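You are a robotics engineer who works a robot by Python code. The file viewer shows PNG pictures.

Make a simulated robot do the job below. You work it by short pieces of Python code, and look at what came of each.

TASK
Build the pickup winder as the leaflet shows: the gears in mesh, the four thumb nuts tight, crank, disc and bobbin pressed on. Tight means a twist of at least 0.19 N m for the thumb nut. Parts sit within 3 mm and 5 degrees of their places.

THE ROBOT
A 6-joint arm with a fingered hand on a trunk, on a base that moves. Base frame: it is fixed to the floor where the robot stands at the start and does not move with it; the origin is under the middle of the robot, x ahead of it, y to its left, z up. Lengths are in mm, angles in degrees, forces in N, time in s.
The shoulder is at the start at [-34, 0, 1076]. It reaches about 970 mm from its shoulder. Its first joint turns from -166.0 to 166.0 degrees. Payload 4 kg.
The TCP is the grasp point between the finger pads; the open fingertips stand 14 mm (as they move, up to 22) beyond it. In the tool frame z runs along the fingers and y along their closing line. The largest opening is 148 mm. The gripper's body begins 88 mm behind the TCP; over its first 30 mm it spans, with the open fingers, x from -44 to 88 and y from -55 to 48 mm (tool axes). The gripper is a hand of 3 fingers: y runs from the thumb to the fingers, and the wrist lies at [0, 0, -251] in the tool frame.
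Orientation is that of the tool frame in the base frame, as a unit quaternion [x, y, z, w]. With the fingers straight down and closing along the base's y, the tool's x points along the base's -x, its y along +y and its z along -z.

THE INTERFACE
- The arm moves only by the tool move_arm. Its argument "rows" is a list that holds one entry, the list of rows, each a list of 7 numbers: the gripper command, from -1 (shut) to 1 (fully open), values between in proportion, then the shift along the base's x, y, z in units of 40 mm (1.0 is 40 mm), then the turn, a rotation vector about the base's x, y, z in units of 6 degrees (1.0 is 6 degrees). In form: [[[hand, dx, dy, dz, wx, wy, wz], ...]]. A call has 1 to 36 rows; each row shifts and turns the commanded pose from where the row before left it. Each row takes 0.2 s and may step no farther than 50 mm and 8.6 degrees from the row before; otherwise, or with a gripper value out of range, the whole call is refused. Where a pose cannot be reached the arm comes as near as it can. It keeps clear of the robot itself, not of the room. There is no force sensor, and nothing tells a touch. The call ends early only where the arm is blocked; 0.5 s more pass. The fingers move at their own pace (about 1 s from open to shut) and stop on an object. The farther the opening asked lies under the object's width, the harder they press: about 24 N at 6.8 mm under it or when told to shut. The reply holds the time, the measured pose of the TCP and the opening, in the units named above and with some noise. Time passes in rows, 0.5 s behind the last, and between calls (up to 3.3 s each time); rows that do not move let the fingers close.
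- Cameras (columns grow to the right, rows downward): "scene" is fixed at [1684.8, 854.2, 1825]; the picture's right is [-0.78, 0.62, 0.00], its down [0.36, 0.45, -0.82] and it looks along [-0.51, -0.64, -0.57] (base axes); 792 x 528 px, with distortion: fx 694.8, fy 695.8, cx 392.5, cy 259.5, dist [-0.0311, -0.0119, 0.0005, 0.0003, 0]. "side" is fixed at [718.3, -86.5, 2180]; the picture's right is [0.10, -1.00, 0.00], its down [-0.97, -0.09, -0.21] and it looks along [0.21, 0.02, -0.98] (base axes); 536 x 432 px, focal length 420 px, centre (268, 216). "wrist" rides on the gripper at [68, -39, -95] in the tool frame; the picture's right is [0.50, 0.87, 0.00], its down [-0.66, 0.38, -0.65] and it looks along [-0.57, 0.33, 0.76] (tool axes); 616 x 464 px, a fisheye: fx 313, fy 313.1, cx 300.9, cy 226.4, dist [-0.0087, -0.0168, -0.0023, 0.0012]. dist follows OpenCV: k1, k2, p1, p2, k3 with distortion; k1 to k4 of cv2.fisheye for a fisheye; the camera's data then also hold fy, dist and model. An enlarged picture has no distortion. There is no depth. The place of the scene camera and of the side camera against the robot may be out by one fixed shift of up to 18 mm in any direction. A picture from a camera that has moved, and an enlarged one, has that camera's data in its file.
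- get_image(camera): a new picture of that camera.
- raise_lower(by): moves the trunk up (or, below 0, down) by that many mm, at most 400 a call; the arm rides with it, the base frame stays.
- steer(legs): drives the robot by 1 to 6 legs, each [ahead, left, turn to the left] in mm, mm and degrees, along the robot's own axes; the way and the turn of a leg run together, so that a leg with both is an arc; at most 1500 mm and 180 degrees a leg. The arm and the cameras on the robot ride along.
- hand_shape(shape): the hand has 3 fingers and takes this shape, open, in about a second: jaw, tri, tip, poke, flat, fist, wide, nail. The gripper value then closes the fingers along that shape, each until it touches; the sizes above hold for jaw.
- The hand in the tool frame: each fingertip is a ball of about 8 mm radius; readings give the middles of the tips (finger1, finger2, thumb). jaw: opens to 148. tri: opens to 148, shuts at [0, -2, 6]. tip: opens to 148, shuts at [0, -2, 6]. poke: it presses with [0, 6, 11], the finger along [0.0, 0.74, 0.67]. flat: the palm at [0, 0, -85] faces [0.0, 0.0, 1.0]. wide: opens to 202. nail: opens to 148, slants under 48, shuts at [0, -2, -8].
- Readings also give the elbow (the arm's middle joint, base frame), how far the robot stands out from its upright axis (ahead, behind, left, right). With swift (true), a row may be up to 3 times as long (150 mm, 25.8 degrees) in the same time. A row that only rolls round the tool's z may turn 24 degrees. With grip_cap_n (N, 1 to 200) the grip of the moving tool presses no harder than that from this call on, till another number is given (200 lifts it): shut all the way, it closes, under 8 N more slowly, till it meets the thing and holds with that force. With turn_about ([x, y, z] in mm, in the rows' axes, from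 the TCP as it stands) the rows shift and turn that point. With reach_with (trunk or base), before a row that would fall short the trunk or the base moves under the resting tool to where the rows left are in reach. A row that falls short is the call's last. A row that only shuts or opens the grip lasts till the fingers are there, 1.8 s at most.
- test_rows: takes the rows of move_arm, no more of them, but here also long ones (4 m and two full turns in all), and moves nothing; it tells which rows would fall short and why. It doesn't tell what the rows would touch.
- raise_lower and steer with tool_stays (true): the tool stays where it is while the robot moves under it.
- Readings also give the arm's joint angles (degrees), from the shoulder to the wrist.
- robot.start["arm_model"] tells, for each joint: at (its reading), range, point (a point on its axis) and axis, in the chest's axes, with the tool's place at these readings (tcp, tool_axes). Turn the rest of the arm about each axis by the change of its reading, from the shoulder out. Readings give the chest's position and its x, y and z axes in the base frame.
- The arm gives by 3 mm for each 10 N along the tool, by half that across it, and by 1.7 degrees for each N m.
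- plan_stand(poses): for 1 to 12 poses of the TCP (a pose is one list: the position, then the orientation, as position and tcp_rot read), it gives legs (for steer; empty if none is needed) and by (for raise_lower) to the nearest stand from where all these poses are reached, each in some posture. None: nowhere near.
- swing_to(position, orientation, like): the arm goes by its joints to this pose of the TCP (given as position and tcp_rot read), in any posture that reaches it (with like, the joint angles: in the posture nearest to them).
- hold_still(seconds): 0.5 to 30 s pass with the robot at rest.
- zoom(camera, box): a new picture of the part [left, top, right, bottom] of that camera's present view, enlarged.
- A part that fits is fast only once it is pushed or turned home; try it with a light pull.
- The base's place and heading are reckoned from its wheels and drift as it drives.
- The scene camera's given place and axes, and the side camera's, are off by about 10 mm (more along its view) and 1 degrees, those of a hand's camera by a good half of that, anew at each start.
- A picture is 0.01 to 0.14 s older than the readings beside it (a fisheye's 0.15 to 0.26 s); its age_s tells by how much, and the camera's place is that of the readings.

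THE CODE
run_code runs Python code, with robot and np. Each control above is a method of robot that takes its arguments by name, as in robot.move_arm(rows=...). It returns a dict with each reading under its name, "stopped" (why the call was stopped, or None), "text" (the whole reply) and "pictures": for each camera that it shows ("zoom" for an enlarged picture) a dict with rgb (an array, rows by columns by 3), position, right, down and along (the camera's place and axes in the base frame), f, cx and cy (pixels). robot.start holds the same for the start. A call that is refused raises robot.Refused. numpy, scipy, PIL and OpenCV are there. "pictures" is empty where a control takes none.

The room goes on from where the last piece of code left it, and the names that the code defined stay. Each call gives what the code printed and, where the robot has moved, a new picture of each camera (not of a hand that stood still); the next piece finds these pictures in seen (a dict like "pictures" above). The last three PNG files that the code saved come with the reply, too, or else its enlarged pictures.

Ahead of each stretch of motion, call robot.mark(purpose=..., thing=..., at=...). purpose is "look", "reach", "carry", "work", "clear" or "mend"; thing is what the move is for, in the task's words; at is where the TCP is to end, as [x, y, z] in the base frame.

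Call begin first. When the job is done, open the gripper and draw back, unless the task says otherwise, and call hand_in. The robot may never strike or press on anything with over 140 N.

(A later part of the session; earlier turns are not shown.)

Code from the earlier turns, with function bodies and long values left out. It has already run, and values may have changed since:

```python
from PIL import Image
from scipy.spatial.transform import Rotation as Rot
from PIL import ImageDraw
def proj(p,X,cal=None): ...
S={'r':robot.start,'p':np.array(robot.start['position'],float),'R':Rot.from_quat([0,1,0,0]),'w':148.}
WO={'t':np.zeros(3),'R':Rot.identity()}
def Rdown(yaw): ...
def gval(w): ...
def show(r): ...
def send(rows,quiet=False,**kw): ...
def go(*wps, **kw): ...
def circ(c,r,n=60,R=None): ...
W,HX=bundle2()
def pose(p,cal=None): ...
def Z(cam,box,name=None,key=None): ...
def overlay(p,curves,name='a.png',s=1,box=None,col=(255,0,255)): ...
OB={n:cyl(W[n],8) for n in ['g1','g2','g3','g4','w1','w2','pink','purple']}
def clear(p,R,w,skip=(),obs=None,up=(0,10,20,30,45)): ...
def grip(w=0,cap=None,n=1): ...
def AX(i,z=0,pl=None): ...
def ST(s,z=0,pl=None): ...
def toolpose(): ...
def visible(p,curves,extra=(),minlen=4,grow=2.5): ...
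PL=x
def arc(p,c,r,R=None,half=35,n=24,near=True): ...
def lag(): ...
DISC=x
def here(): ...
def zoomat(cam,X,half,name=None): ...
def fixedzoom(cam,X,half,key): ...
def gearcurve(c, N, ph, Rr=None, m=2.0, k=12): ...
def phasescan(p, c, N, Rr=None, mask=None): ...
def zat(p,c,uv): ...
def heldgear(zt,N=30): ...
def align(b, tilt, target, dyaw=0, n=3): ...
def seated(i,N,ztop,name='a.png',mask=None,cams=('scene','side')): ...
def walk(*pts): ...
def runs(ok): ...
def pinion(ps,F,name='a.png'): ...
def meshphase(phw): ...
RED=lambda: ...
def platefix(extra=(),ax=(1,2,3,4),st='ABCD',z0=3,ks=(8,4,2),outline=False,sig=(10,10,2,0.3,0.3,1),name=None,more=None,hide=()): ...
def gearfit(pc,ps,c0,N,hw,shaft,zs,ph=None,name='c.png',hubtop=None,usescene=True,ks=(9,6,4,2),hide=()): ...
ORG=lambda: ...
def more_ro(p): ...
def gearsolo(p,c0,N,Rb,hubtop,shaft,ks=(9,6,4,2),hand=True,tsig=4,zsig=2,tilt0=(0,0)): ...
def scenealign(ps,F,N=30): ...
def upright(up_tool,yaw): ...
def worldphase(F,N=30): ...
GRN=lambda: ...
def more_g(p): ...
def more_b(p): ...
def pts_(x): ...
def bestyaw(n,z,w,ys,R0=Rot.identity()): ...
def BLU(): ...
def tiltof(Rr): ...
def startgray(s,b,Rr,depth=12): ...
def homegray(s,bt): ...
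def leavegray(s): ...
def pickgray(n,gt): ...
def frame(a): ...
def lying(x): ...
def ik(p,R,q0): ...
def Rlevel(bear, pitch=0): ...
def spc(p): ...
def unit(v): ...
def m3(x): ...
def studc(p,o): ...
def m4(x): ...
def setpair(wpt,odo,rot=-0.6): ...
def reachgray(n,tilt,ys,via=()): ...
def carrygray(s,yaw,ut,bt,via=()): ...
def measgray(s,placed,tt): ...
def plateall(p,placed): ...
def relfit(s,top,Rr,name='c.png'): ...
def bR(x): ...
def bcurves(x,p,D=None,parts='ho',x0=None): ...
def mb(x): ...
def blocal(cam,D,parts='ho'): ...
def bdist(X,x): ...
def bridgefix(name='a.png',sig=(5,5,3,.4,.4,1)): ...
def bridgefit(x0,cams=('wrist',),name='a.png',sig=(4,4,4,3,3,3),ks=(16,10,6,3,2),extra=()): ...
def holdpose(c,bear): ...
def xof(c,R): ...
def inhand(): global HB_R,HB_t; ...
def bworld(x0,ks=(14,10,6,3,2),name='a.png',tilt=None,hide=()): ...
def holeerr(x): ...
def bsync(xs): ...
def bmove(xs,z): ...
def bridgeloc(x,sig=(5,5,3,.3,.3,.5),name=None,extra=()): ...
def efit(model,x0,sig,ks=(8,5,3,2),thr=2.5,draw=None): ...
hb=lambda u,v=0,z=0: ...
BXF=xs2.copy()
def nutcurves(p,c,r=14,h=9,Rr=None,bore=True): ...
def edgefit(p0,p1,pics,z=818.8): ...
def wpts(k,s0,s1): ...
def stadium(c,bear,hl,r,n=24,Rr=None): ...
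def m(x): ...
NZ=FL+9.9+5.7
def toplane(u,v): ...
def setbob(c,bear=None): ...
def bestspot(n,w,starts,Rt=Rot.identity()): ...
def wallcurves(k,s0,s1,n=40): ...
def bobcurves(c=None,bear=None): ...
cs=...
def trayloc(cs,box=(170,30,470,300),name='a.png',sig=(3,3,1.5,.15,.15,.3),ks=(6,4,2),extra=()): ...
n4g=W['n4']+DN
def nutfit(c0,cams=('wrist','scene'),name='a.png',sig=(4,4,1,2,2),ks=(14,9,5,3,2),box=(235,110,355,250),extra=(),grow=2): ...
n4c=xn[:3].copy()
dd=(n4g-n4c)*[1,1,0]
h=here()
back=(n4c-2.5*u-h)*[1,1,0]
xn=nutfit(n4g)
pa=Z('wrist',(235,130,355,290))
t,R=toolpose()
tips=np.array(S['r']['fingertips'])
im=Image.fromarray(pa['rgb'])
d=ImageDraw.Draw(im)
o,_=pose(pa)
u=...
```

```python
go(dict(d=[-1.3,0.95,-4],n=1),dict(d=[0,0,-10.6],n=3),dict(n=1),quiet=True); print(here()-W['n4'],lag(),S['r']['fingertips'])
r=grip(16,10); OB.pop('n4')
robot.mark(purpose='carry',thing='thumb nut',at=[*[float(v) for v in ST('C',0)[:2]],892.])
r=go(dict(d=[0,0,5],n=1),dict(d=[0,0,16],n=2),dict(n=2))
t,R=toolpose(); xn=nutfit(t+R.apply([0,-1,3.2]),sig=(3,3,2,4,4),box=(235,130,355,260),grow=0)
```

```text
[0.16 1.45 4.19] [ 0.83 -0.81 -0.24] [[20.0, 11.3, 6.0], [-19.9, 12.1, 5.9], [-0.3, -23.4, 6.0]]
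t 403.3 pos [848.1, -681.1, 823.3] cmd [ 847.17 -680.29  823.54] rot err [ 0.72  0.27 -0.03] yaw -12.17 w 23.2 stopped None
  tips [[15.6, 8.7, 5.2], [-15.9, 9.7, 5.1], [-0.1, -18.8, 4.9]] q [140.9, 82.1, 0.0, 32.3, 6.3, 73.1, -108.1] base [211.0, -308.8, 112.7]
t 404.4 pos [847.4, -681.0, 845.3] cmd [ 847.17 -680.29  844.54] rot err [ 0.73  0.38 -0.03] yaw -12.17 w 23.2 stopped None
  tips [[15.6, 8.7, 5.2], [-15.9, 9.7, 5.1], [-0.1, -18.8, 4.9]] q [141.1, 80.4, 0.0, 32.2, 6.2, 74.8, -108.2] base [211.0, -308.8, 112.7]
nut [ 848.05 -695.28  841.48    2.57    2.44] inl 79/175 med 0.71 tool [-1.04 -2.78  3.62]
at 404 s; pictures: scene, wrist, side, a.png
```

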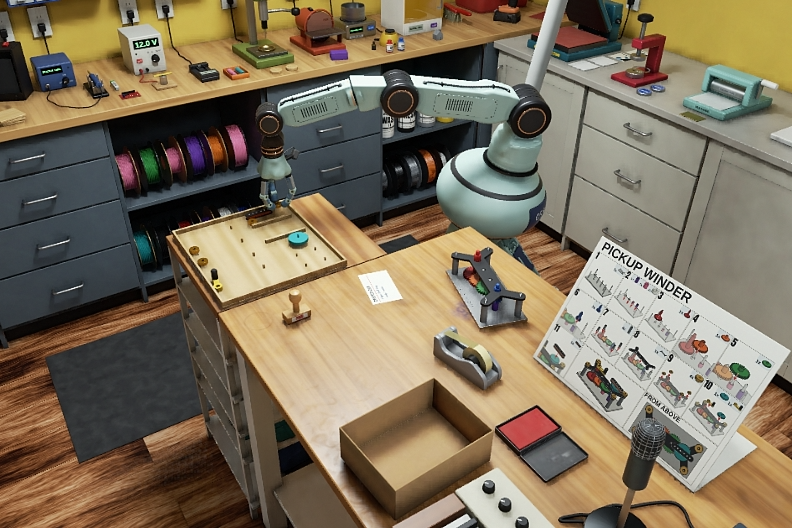

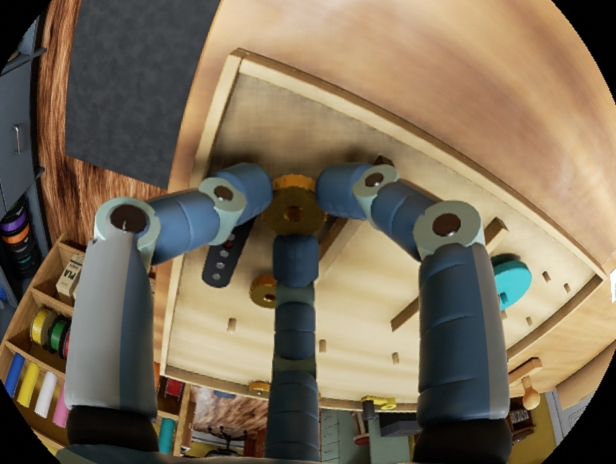

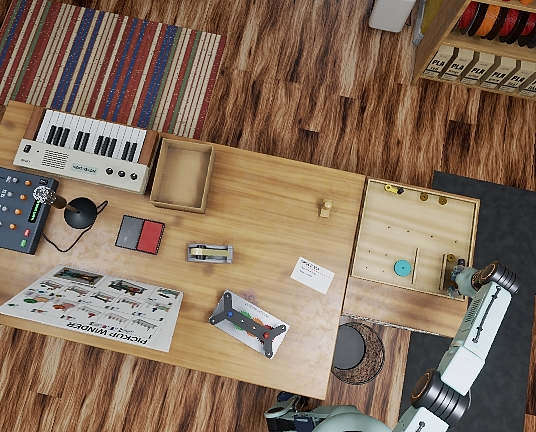

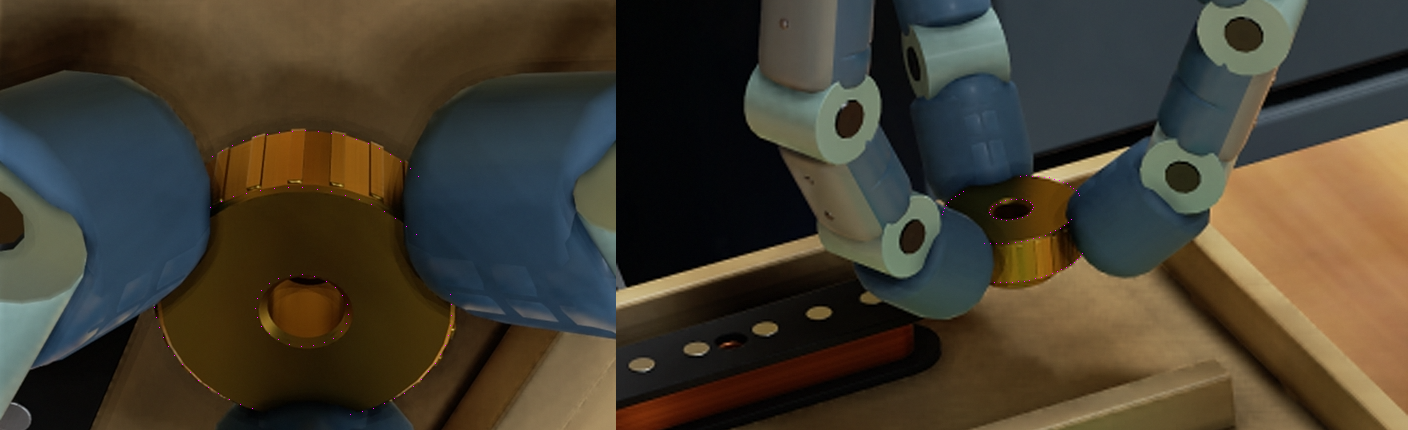

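```python
NH=12.4; NT=np.array([-1,-2.4,3.6])
setpair([687.66,11.05,897.16],[677.5,23.1,895.6],-0.8)
def hovernut(s,yaw,via=(),gap=7):
    R=Rdown(yaw); tgt=ST(s,PL[10]+gap+NH)-R.apply(NT)
    e=(tgt-here())*[1,1,0]; e=unit(e) if np.linalg.norm(e)>40 else e/40
    r=go(*via,dict(p=tgt-e*25+[0,0,20],R=R),dict(p=tgt+[0,0,5],v=14),dict(p=tgt+[0,0,2],n=2),dict(n=2),quiet=True); print(r['width'],r['fingertips'],r['joint angles'],lag()); return r
r=hovernut('C',95,via=[dict(d=[0,8,30]),dict(p=[820,-500,925],yaw=10)])
def nutocc(): 
    t,R=toolpose(); c=t+R.apply(NT+[0,0,4]); return [[*(c+[8*np.cos(a),8*np.sin(a),0]),7.5] for a in np.linspace(0,6.28,10)]
bridgeloc(BXF,sig=(4,4,2,.15,.15,.3),name='b.png',extra=nutocc())
t,R=toolpose(); xn=nutfit(t+R.apply(NT),sig=(3,3,2,4,4),box=(235,130,355,260),grow=0); print(xn[:3]-ST('C',PL[10]+NH))
```

```text
23.0 [[14.4, 9.1, 5.4], [-15.9, 9.7, 5.1], [-0.1, -18.8, 4.9]] [77.6, 47.7, 0.0, 69.7, 10.7, 61.6, -155.6] [1.71 0.86 0.42]
reloc [-1.96 -1.42 -1.15  0.07  0.1   0.09] inl 303/337 med 0.24 | WO rot [ 0.07  0.1  -0.71] tcp world [735.25  19.94 901.31] odom [726.9, 34.1, 900.9]
nut [736.41  20.27 896.2   -1.57  -1.56] inl 85/179 med 0.65 tool [-0.25 -1.23  5.1 ]
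[-1.37 -1.46  6.77]
at 410 s; pictures: scene, wrist, side, b.png, a.png
```

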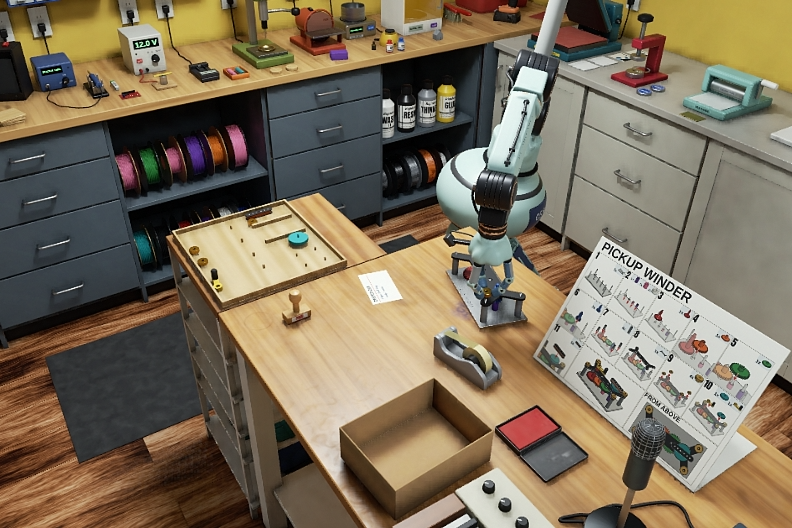

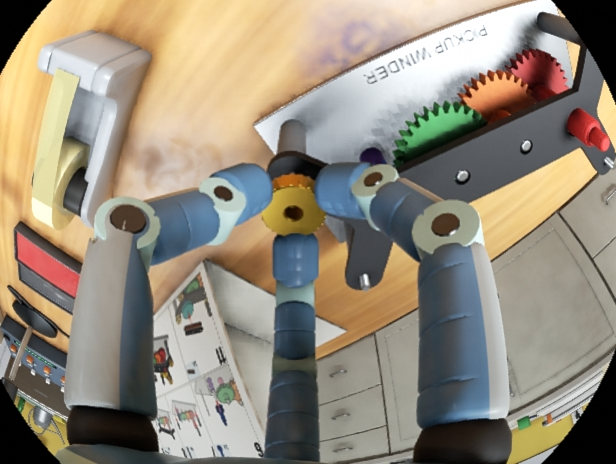

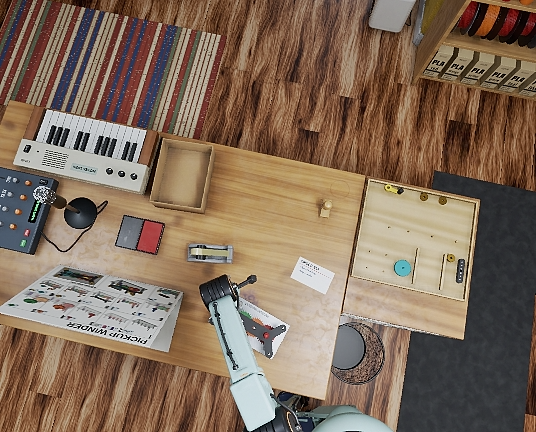

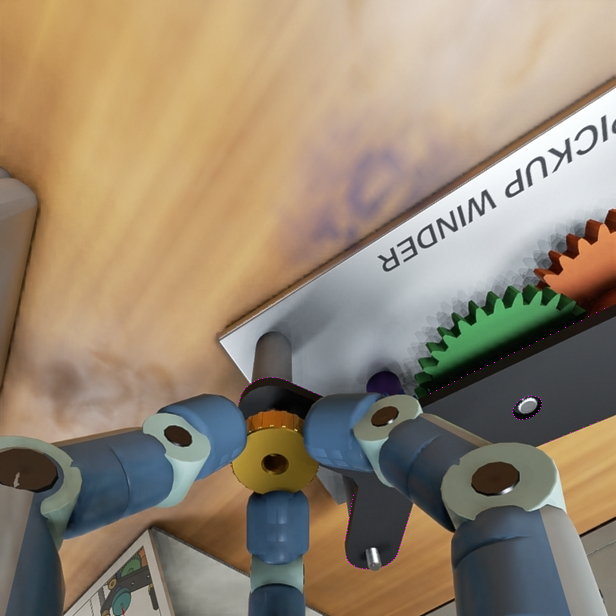

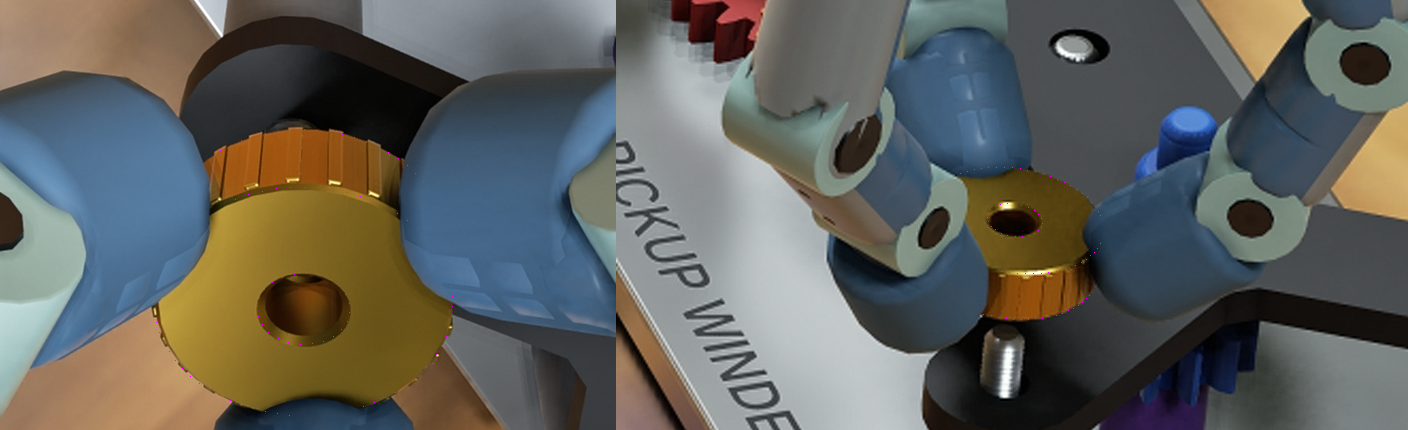

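```python
l0=lag(); go(dict(d=[1.2,1.3,-3.5],n=2),dict(d=[0,0,-5.3],n=3),dict(n=2),quiet=True); print(l0,lag(),S['r']['fingertips'])
def nutscene(s,z0,name='a.png',ks=(14,9,5,3,2),free=False,tilt=2):
    # height of a nut on its stud, from the scene camera alone
    c0=ST(s,z0); p=zoomat('scene',ST(s,66),12)
    L=[C-c0 for C in visible(p,[circ(c0,13,90),circ(c0,4.05,30),arc(p,c0-[0,0,8.3],13.05,None,80,40)],[[*AX(1,z),8.4] for z in(58,62,66)]+[[*AX(1,z),4.7] for z in(72,77)],grow=1)]
    def m(x): Rr=Rot.from_rotvec(np.radians([x[3],x[4],0])); return [(p,x[:3]+Rr.apply(Q)) for Q in L]
    x,q=efit(m,[*c0,0,0],[.3,.3,4,tilt,tilt],ks=ks); print('nut',s,'top %.2f'%(x[2]-PL[3]),(x[:2]-c0[:2]).round(2),x[3:].round(1),q)
    if name: overlay(p,[C for _,C in m(x)],name)
    return x[2]-PL[3]
t,R=toolpose(); xn=nutfit(ST('C',PL[10]+NH-1.5),sig=(2,2,3,4,4),box=(235,130,355,260),grow=0); print(xn[:3]-ST('C',PL[10]+NH))
```

```text
[1.71 0.86 0.42] [2.23 0.34 0.52] [[14.4, 9.1, 5.4], [-15.9, 9.7, 5.1], [-0.1, -18.8, 4.9]]
nut [736.6   21.62 887.72   2.02   0.89] inl 70/181 med 0.45 tool [-0.96  0.24  4.9 ]
[-1.19 -0.11 -1.72]
at 411 s; pictures: scene, wrist, side, a.png
```

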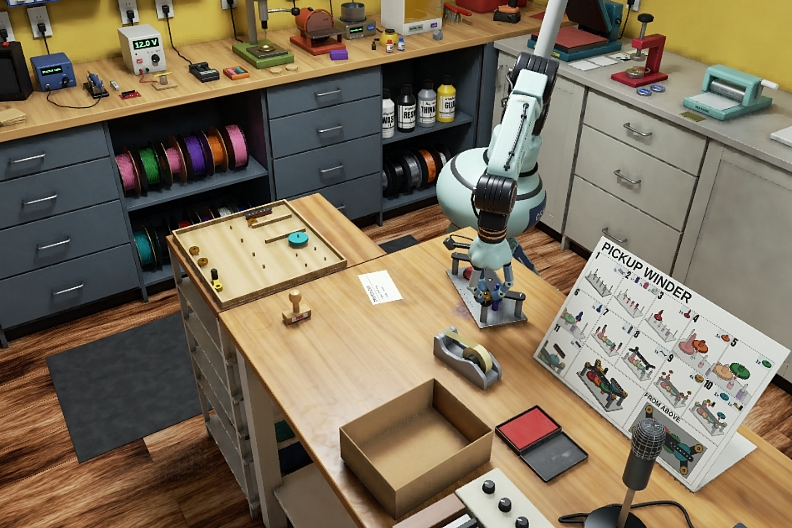

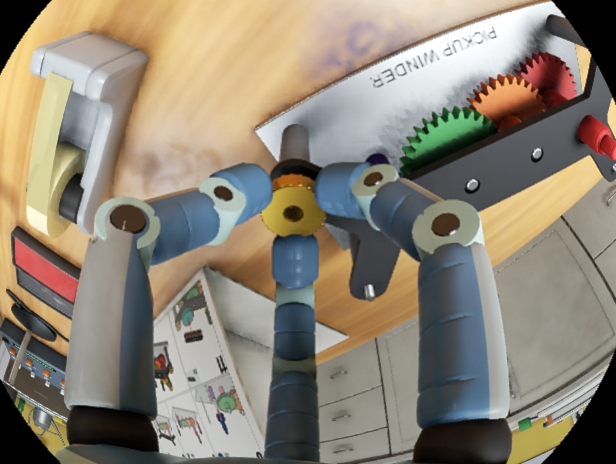

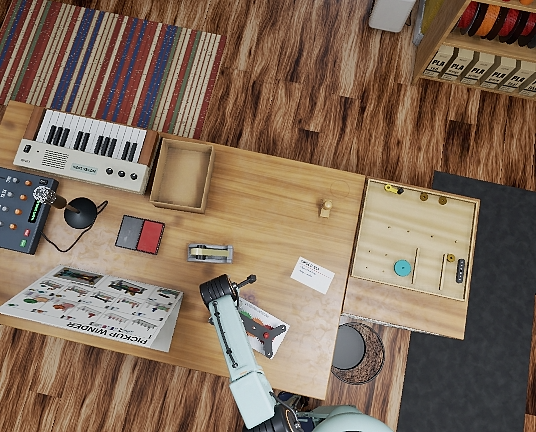

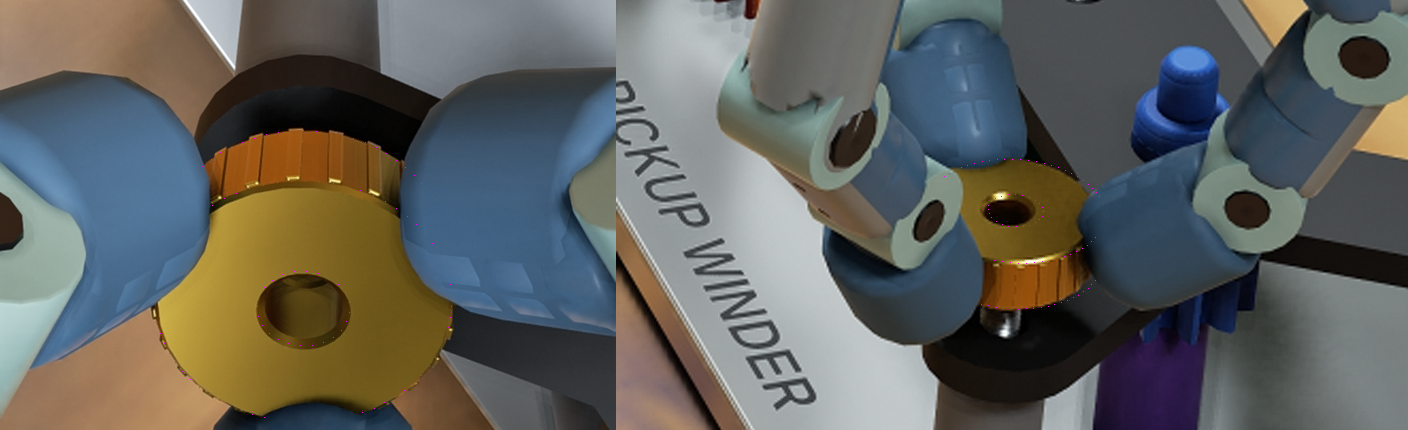

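```python
go(dict(d=[0,0,-2.5],n=2),dict(n=2),quiet=True); print(here(),lag(),S['r']['fingertips'])
z=nutscene('C',PL[10]+NH-4); Z('wrist',(235,130,355,260),'b.png')
```

```text
[735.86  20.23 889.81] [ 1.13 -0.16  0.22] [[14.4, 9.1, 5.4], [-15.9, 9.7, 5.1], [-0.1, -18.8, 4.9]]
nut C top 74.33 [ 0.3  -0.34] [ 1.4 -0.4] inl 63/99 med 0.49
at 412 s; pictures: scene, wrist, side, a.png, b.png
```

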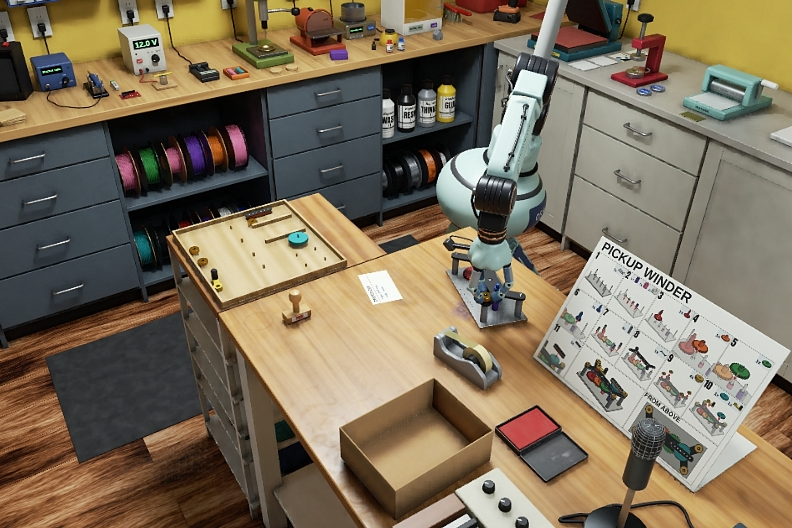

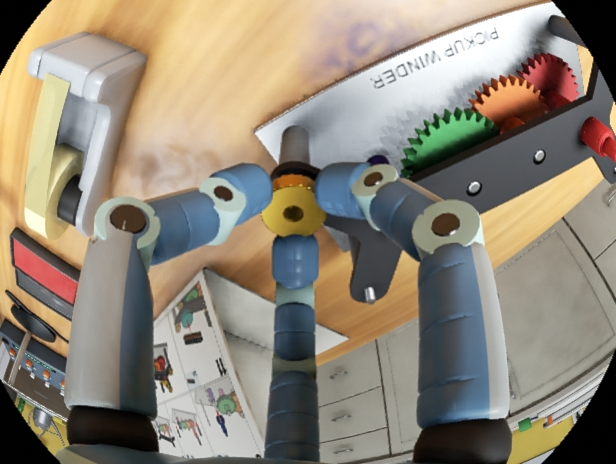

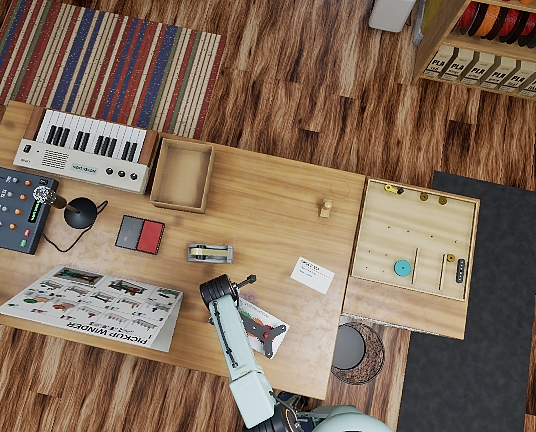

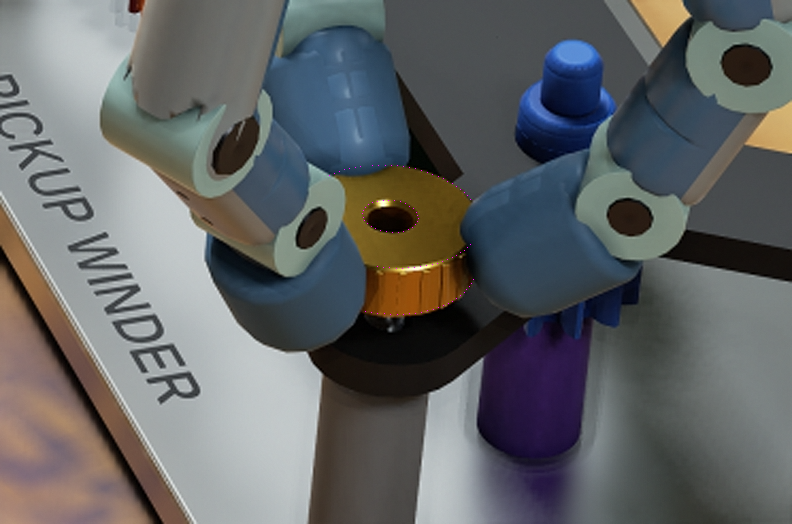

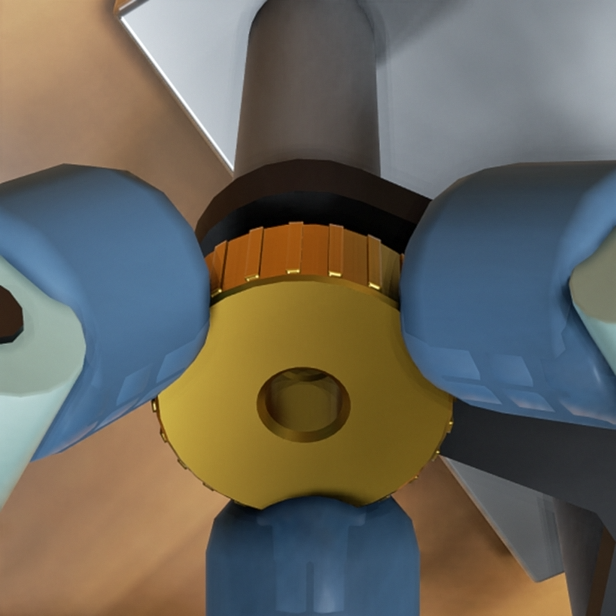

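```python
go(dict(d=[0,0,-2.2],n=2),dict(n=2),quiet=True); print(here(),lag(),S['r']['fingertips'])
z=nutscene('C',73); Z('wrist',(235,130,355,260),'b.png')
```

```text
[735.74  18.83 888.71] [ 1.03 -1.56  1.32] [[14.4, 9.1, 5.4], [-17.1, 9.2, 4.7], [0.0, -18.6, 4.9]]
nut C top 72.71 [-0.05  0.07] [ 1.  -1.2] inl 62/102 med 0.56
at 413 s; pictures: scene, wrist, side, a.png, b.png
```

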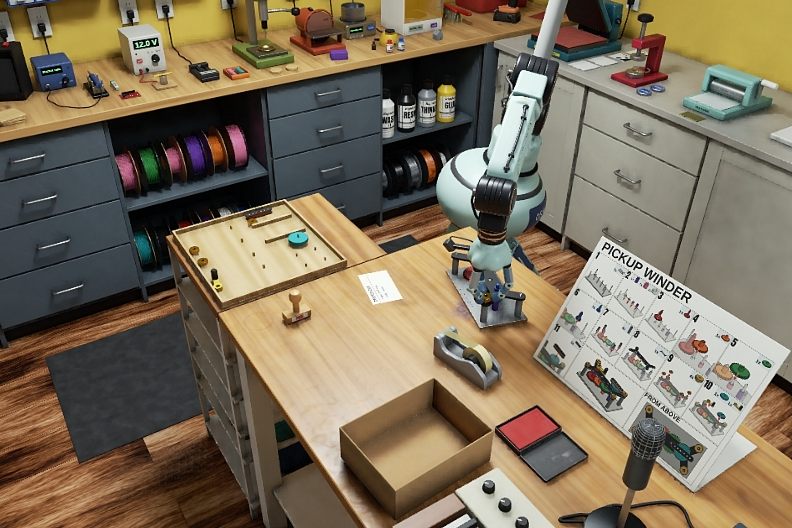

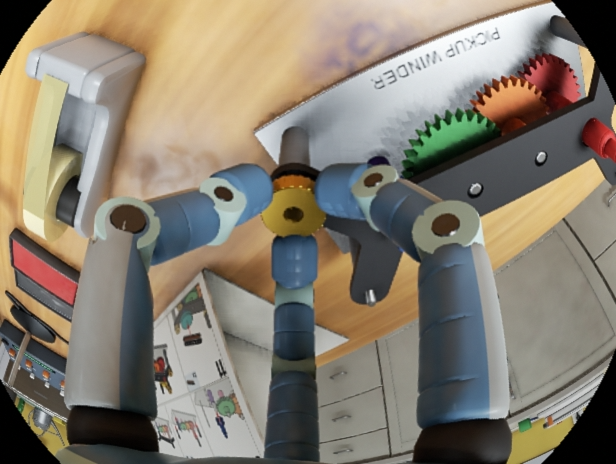

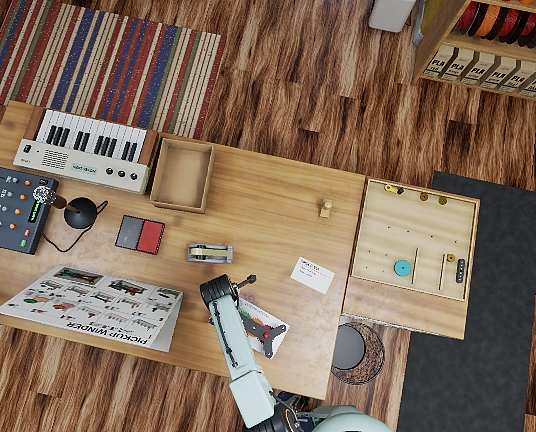

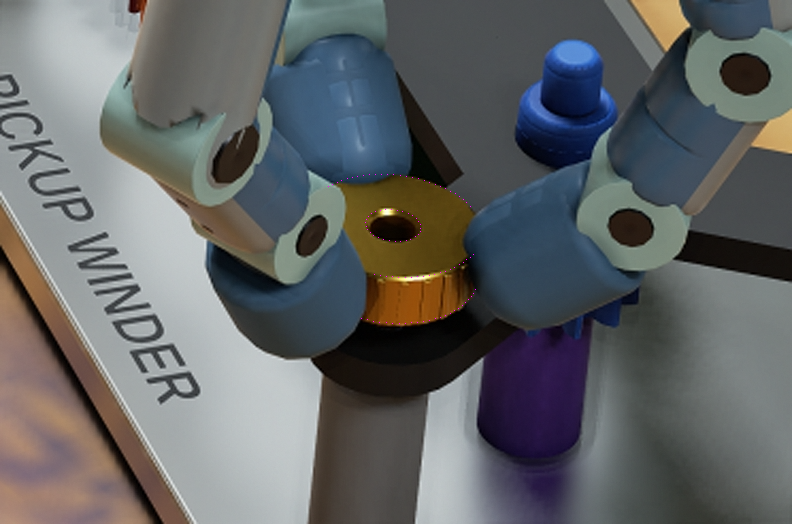

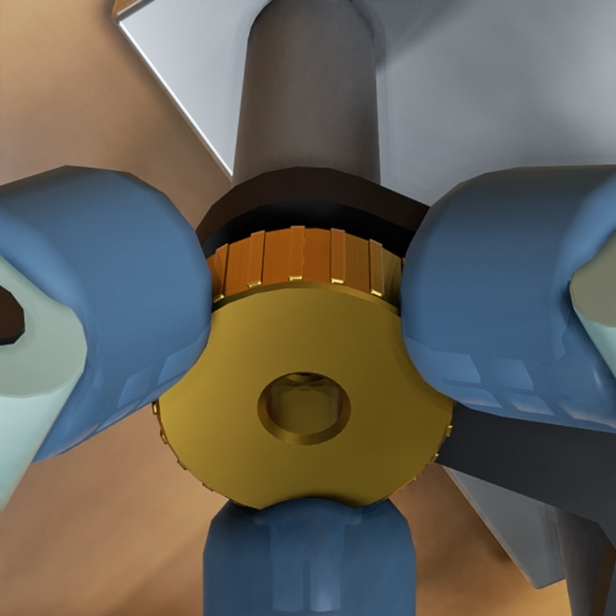

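```python
def rollrows(deg,w=None,step=23.5,ease=True):
    # deg>0: clockwise seen from above
    z=Rot.from_quat(S['r']['tcp_rot']).apply([0,0,1]); n=int(np.ceil(abs(deg)/step+(1 if ease and abs(deg)>step else 0))); wt=np.ones(n)
    if n>2 and ease: wt[0]=wt[-1]=.5
    wt/=wt.sum(); g=gval(S['w'] if w is None else w)
    return [[g,0,0,0]+(z*deg*k/6).tolist() for k in wt]
def zrow(dz=0,w=None,d=(0,0)): return [[gval(S['w'] if w is None else w)]+(WO['R'].inv().apply([d[0],d[1],dz])/40).tolist()+[0,0,0]]
robot.mark(purpose='work',thing='thumb nut',at=[float(v) for v in here()])
print(Rot.from_quat(S['r']['tcp_rot']).apply([0,0,1]))
r=send(zrow(-0.4)+rollrows(160)+zrow()); print(here(),lag())
z=nutscene('C',72); Z('wrist',(235,130,355,260),'b.png')
```

```text
[-0.01 -0.01 -1.  ]
t 415.0 pos [727.9, 35.7, 886.8] cmd [726.37  34.56 886.58] rot err [ 0.86 -0.54 -0.07] yaw -64.27 w 24.0 stopped None
  tips [[16.1, 8.9, 4.9], [-14.9, 8.7, 4.8], [0.0, -18.6, 4.9]] q [77.4, 48.6, 0.0, 70.1, 11.1, 59.8, 4.2] base [211.1, -308.8, 112.7]
[736.27  21.53 887.21] [1.53 1.14 0.22]
nut C top 72.23 [-0.05  0.05] [ 0.9 -1.7] inl 63/103 med 0.49
at 415 s; pictures: scene, wrist, side, a.png, b.png
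```

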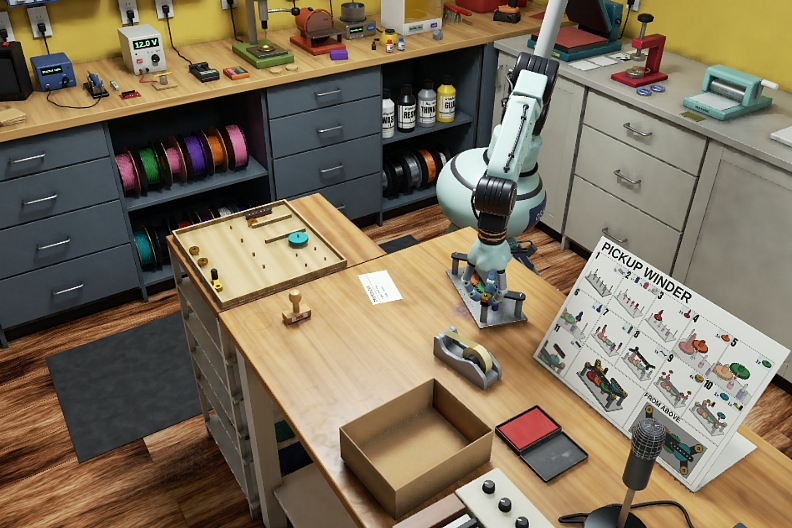

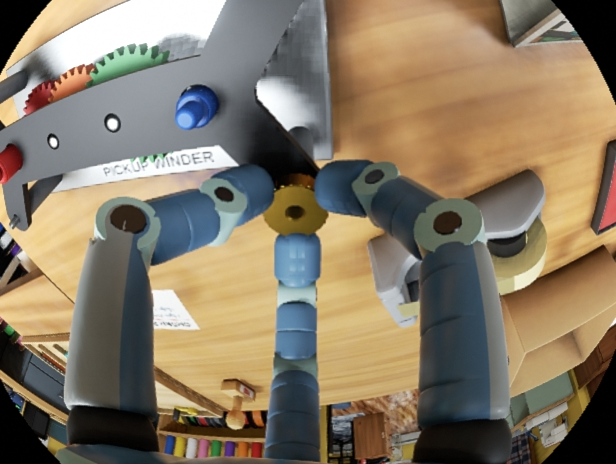

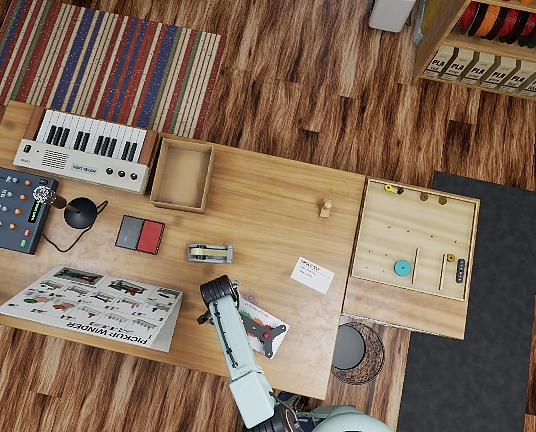

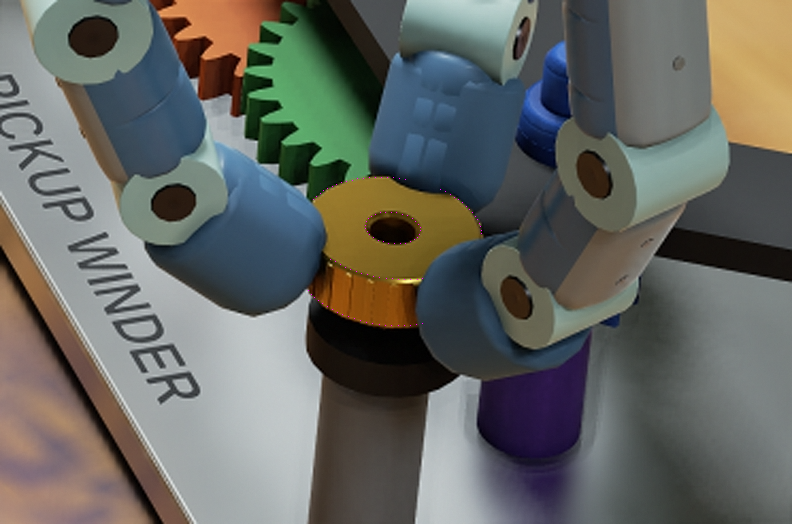

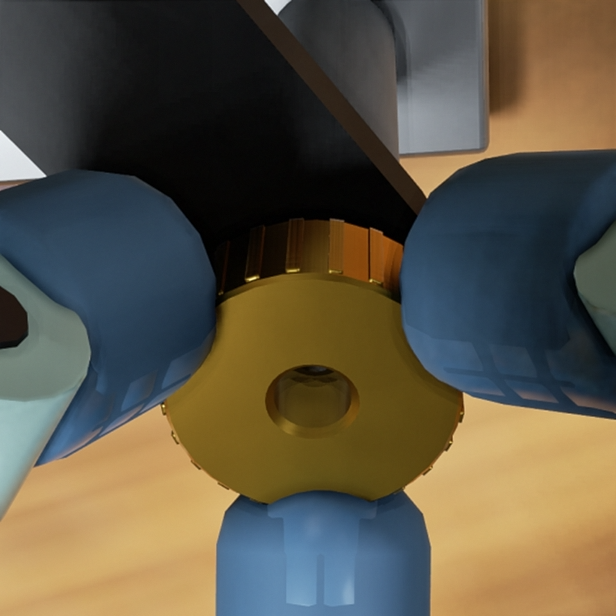

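```python
def q7(): return S['r']['joint angles'][6]
def turn(to=165,dz=None,cap=None):
    deg=to-q7(); dz=-deg/360. if dz is None else dz; kw={} if cap is None else dict(grip_cap_n=cap)
    h=rollrows(deg); k=len(h)//2
    return send(h[:k]+zrow(dz)+h[k:] if abs(deg)>200 and False else zrow(dz*0.6)+h,quiet=True,**kw)
def rewind(to=-165,dz=0,d=(0,0),cap=10,wo=31,wc=16):
    send(zrow(0,wo),quiet=True); send(rollrows(to-q7())+(zrow(dz,d=d) if (dz or any(d)) else []),quiet=True)
    return send(zrow(0,wc),quiet=True,grip_cap_n=cap)
r=turn(); print(q7(),lag()); z=nutscene('C',71.7,name=None)
r=rewind(dz=-0.7); print(r['width'],r['fingertips'],q7()); z=nutscene('C',z,name='b.png')
r=turn(); print(r['width'],r['fingertips'],q7(),here(),lag()); z=nutscene('C',z-.9)
```

```text
164.6 [0.53 0.34 1.29]
nut C top 71.44 [-0.13  0.15] [0.2 0.1] inl 18/24 med 0.28
22.4 [[14.7, 8.6, 5.0], [-15.8, 8.7, 5.6], [0.5, -18.8, 6.2]] -165.2
nut C top 71.93 [-0.09  0.11] [ 0.3 -2. ] inl 54/79 med 0.32
22.1 [[13.8, 10.4, 4.2], [-15.8, 8.7, 5.6], [0.1, -18.4, 6.3]] 164.9 [736.16  20.43 885.31] [ 1.43  0.04 -0.16]
nut C top 70.57 [-0.14  0.16] [0.2 0.1] inl 14/21 med 0.40
at 427 s; pictures: scene, wrist, side, b.png, a.png
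```

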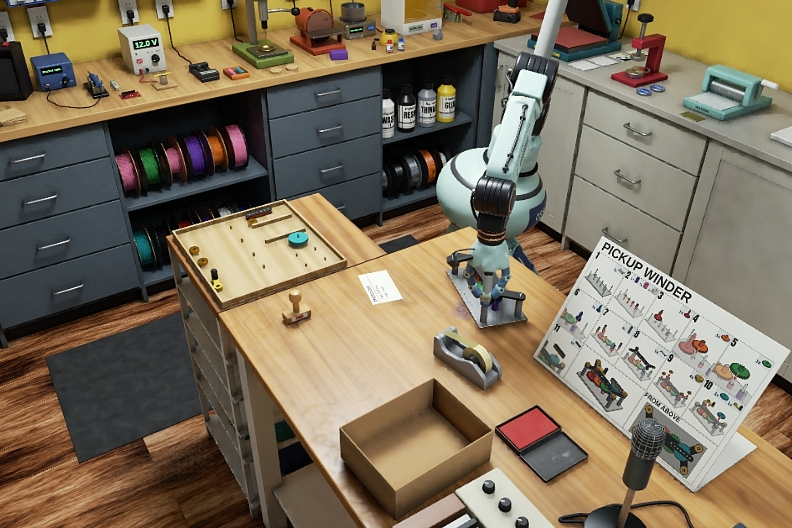

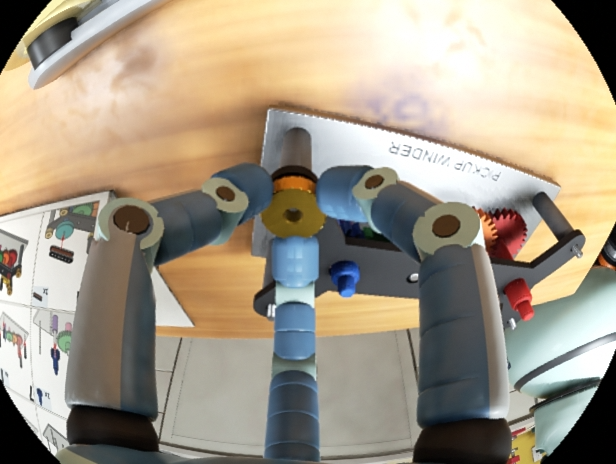

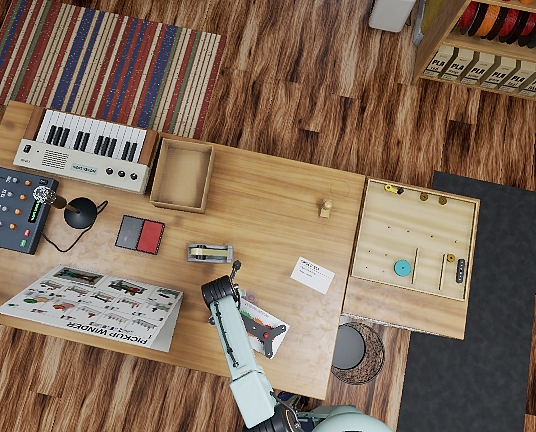

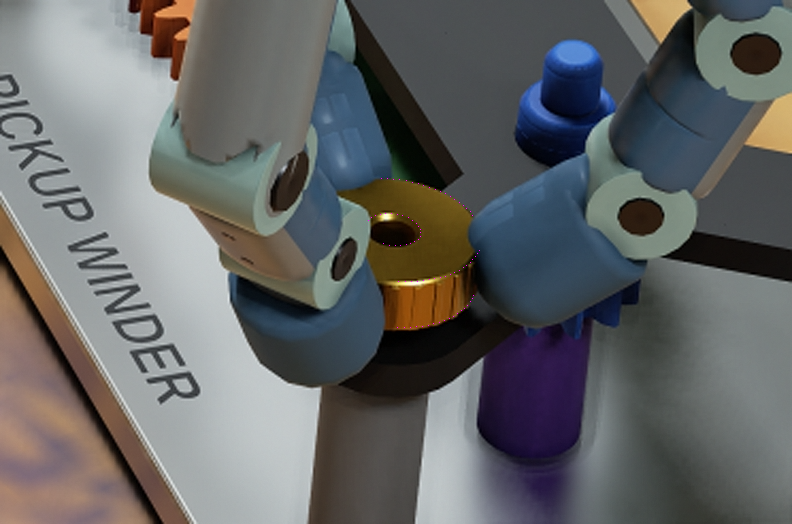

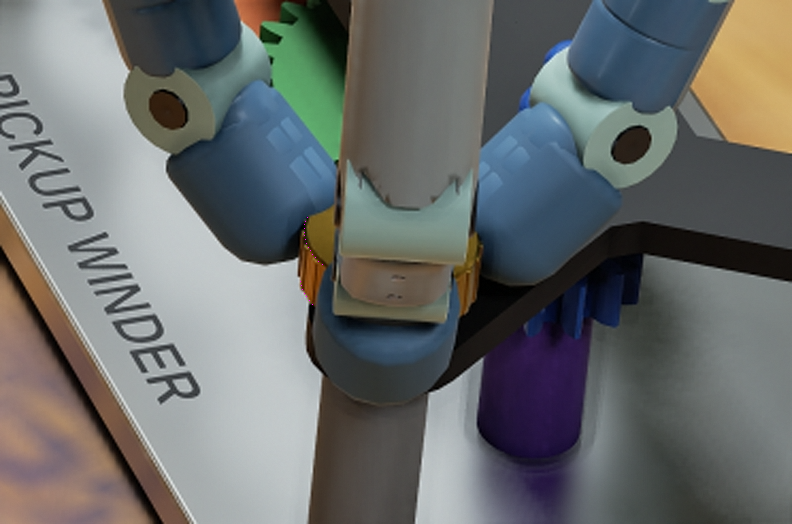

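```python
def nutinhand(name=None,box=(235,130,355,260)):
    p=Z('wrist',box); o,Rc=pose(p); Rt=Rot.from_matrix(Rc@RCT.T); tt=o-Rt.apply(OCT)
    c0=tt+Rt.apply([0,0,3.3]); up=np.array([0,0,1.])
    L=[C-c0 for C in visible(p,[circ(c0,13,90),circ(c0,4.05,40),arc(p,c0-[0,0,8.3],13.05,None,30,20)],grow=1)]
    x,q=efit(lambda x:[(p,x+Q) for Q in L],c0,[2,2,2],ks=(16,10,5,3,2))
    if name: overlay(p,[x+Q for Q in L],name)
    v=Rt.inv().apply(x-tt); print('in hand',v.round(2),q); return v
p=Z('wrist',(235,130,355,260)); o,Rc=pose(p); t,R=toolpose(); RCT=R.inv().as_matrix()@Rc; OCT=np.array([68.,-37.5,-94.3]); print(R.inv().apply(o-t))
v=nutinhand('c.png')
r=rewind(dz=0.0); z=nutscene('C',71,name=None); v=nutinhand()
r=turn(); print(r['fingertips'],q7(),here(),lag()); v=nutinhand()
r=rewind(dz=0.0); z=nutscene('C',70.1,name='a.png'); v=nutinhand('b.png')
```

```text
[ 67.53 -35.63 -92.38]
in hand [-1.2  -2.38  2.71] inl 54/107 med 0.43
nut C top 70.92 [-0.07  0.09] [ 0.9 -1.3] inl 56/89 med 0.53
in hand [-1.92 -1.34  4.55] inl 31/120 med 0.71
[[14.7, 8.3, 4.7], [-17.2, 8.5, 4.5], [-0.3, -19.0, 5.9]] 165.0 [736.45  19.93 885.91] [ 1.73 -0.46  0.99]
in hand [ 0.99 -0.96  0.81] inl 15/117 med 0.41
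nut C top 70.01 [-0.06  0.08] [ 1.1 -1.2] inl 53/82 med 0.53
in hand [-0.33 -2.79  1.52] inl 53/111 med 0.22
at 443 s; pictures: scene, wrist, side, c.png, a.png, b.png
```

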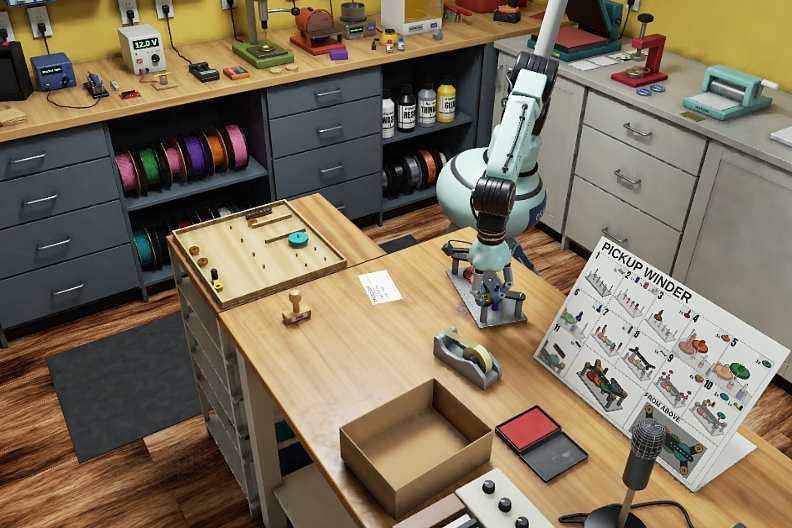

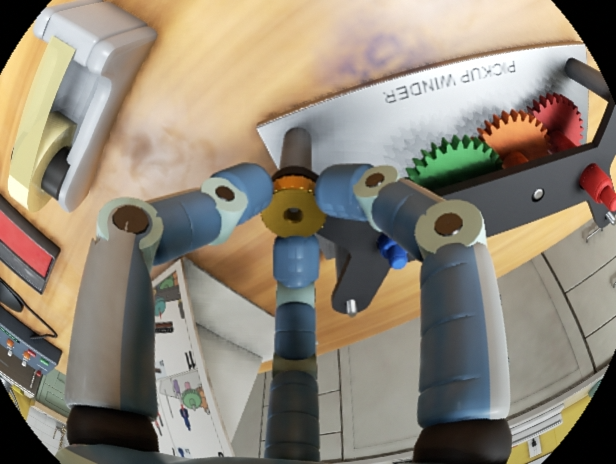

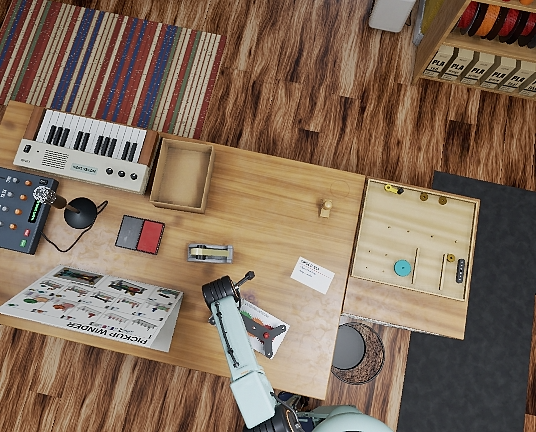

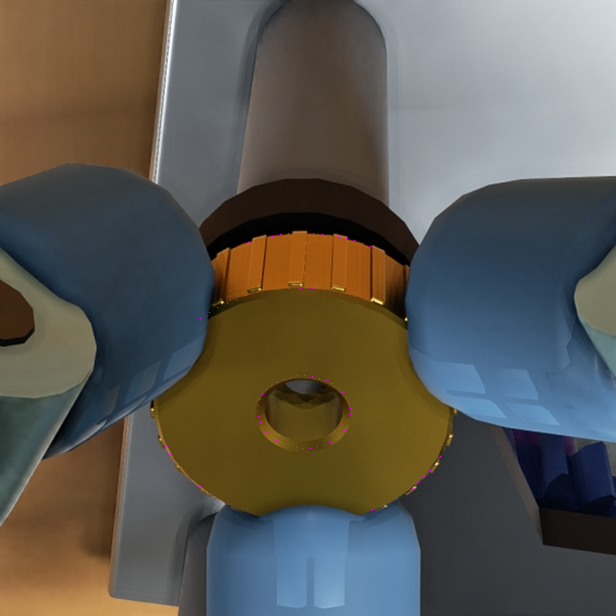

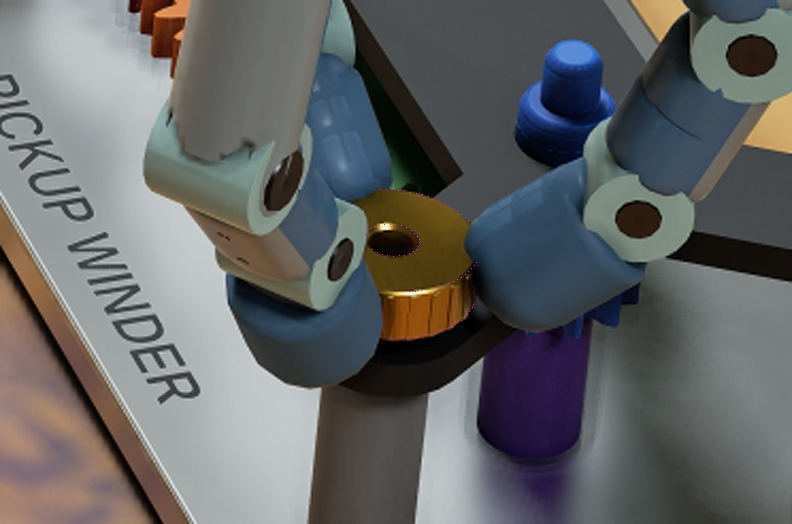

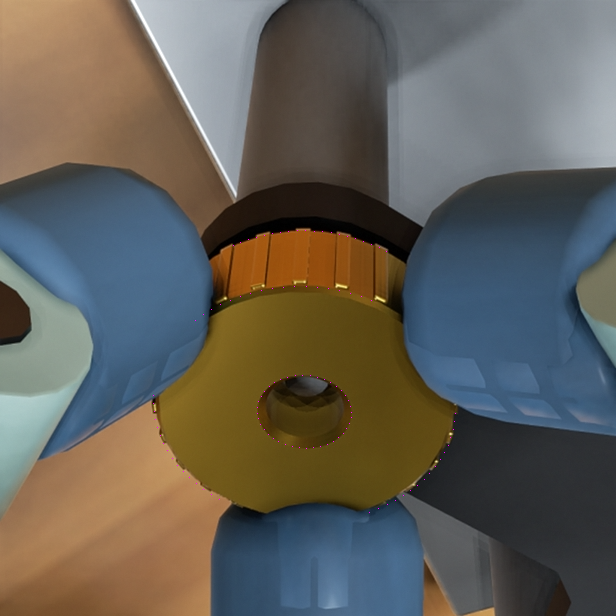

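```python
def tipang():
    T=np.array(S['r']['fingertips']); a=np.degrees(np.arctan2(T[:,1],T[:,0]))%360-[30,150,270]; return a.round(1),a.mean().round(1),np.hypot(T[:,0],T[:,1]).mean().round(1)
def snap(): return Z('wrist',(235,130,355,260))['rgb'][150:560,100:520]
ims=[snap()]
r=turn(to=-165+235,dz=-0.6); print(tipang(),q7(),lag()); ims.append(snap()); z=nutscene('C',69.4,name=None)
r=turn(to=165,dz=0); print(tipang(),q7(),lag()); ims.append(snap())
Image.fromarray(np.hstack(ims)).save('b.png'); show(r)
```

```text
(array([-1.6, -1.1, -1.9]), np.float64(-1.5), np.float64(17.9)) 70.6 [ 0.73  0.84 -0.15]
nut C top 69.33 [-0.09  0.12] [-0.1 -1.6] inl 57/83 med 0.54
(array([ 3. , -0.1, -1.9]), np.float64(0.3), np.float64(18.1)) 164.5 [ 1.03  0.54 -0.15]
t 447.9 pos [727.4, 35.1, 884.0] cmd [726.37  34.56 884.15] rot err [-0.87  0.26  0.02] yaw 134.82 w 22.5 stopped None
  tips [[15.1, 9.8, 4.8], [-15.7, 9.1, 5.4], [-0.6, -18.1, 6.1]] q [77.5, 48.3, 0.0, 71.4, 11.6, 58.1, 164.5] base [211.0, -308.8, 112.7]
at 448 s; pictures: scene, wrist, side, b.png
```

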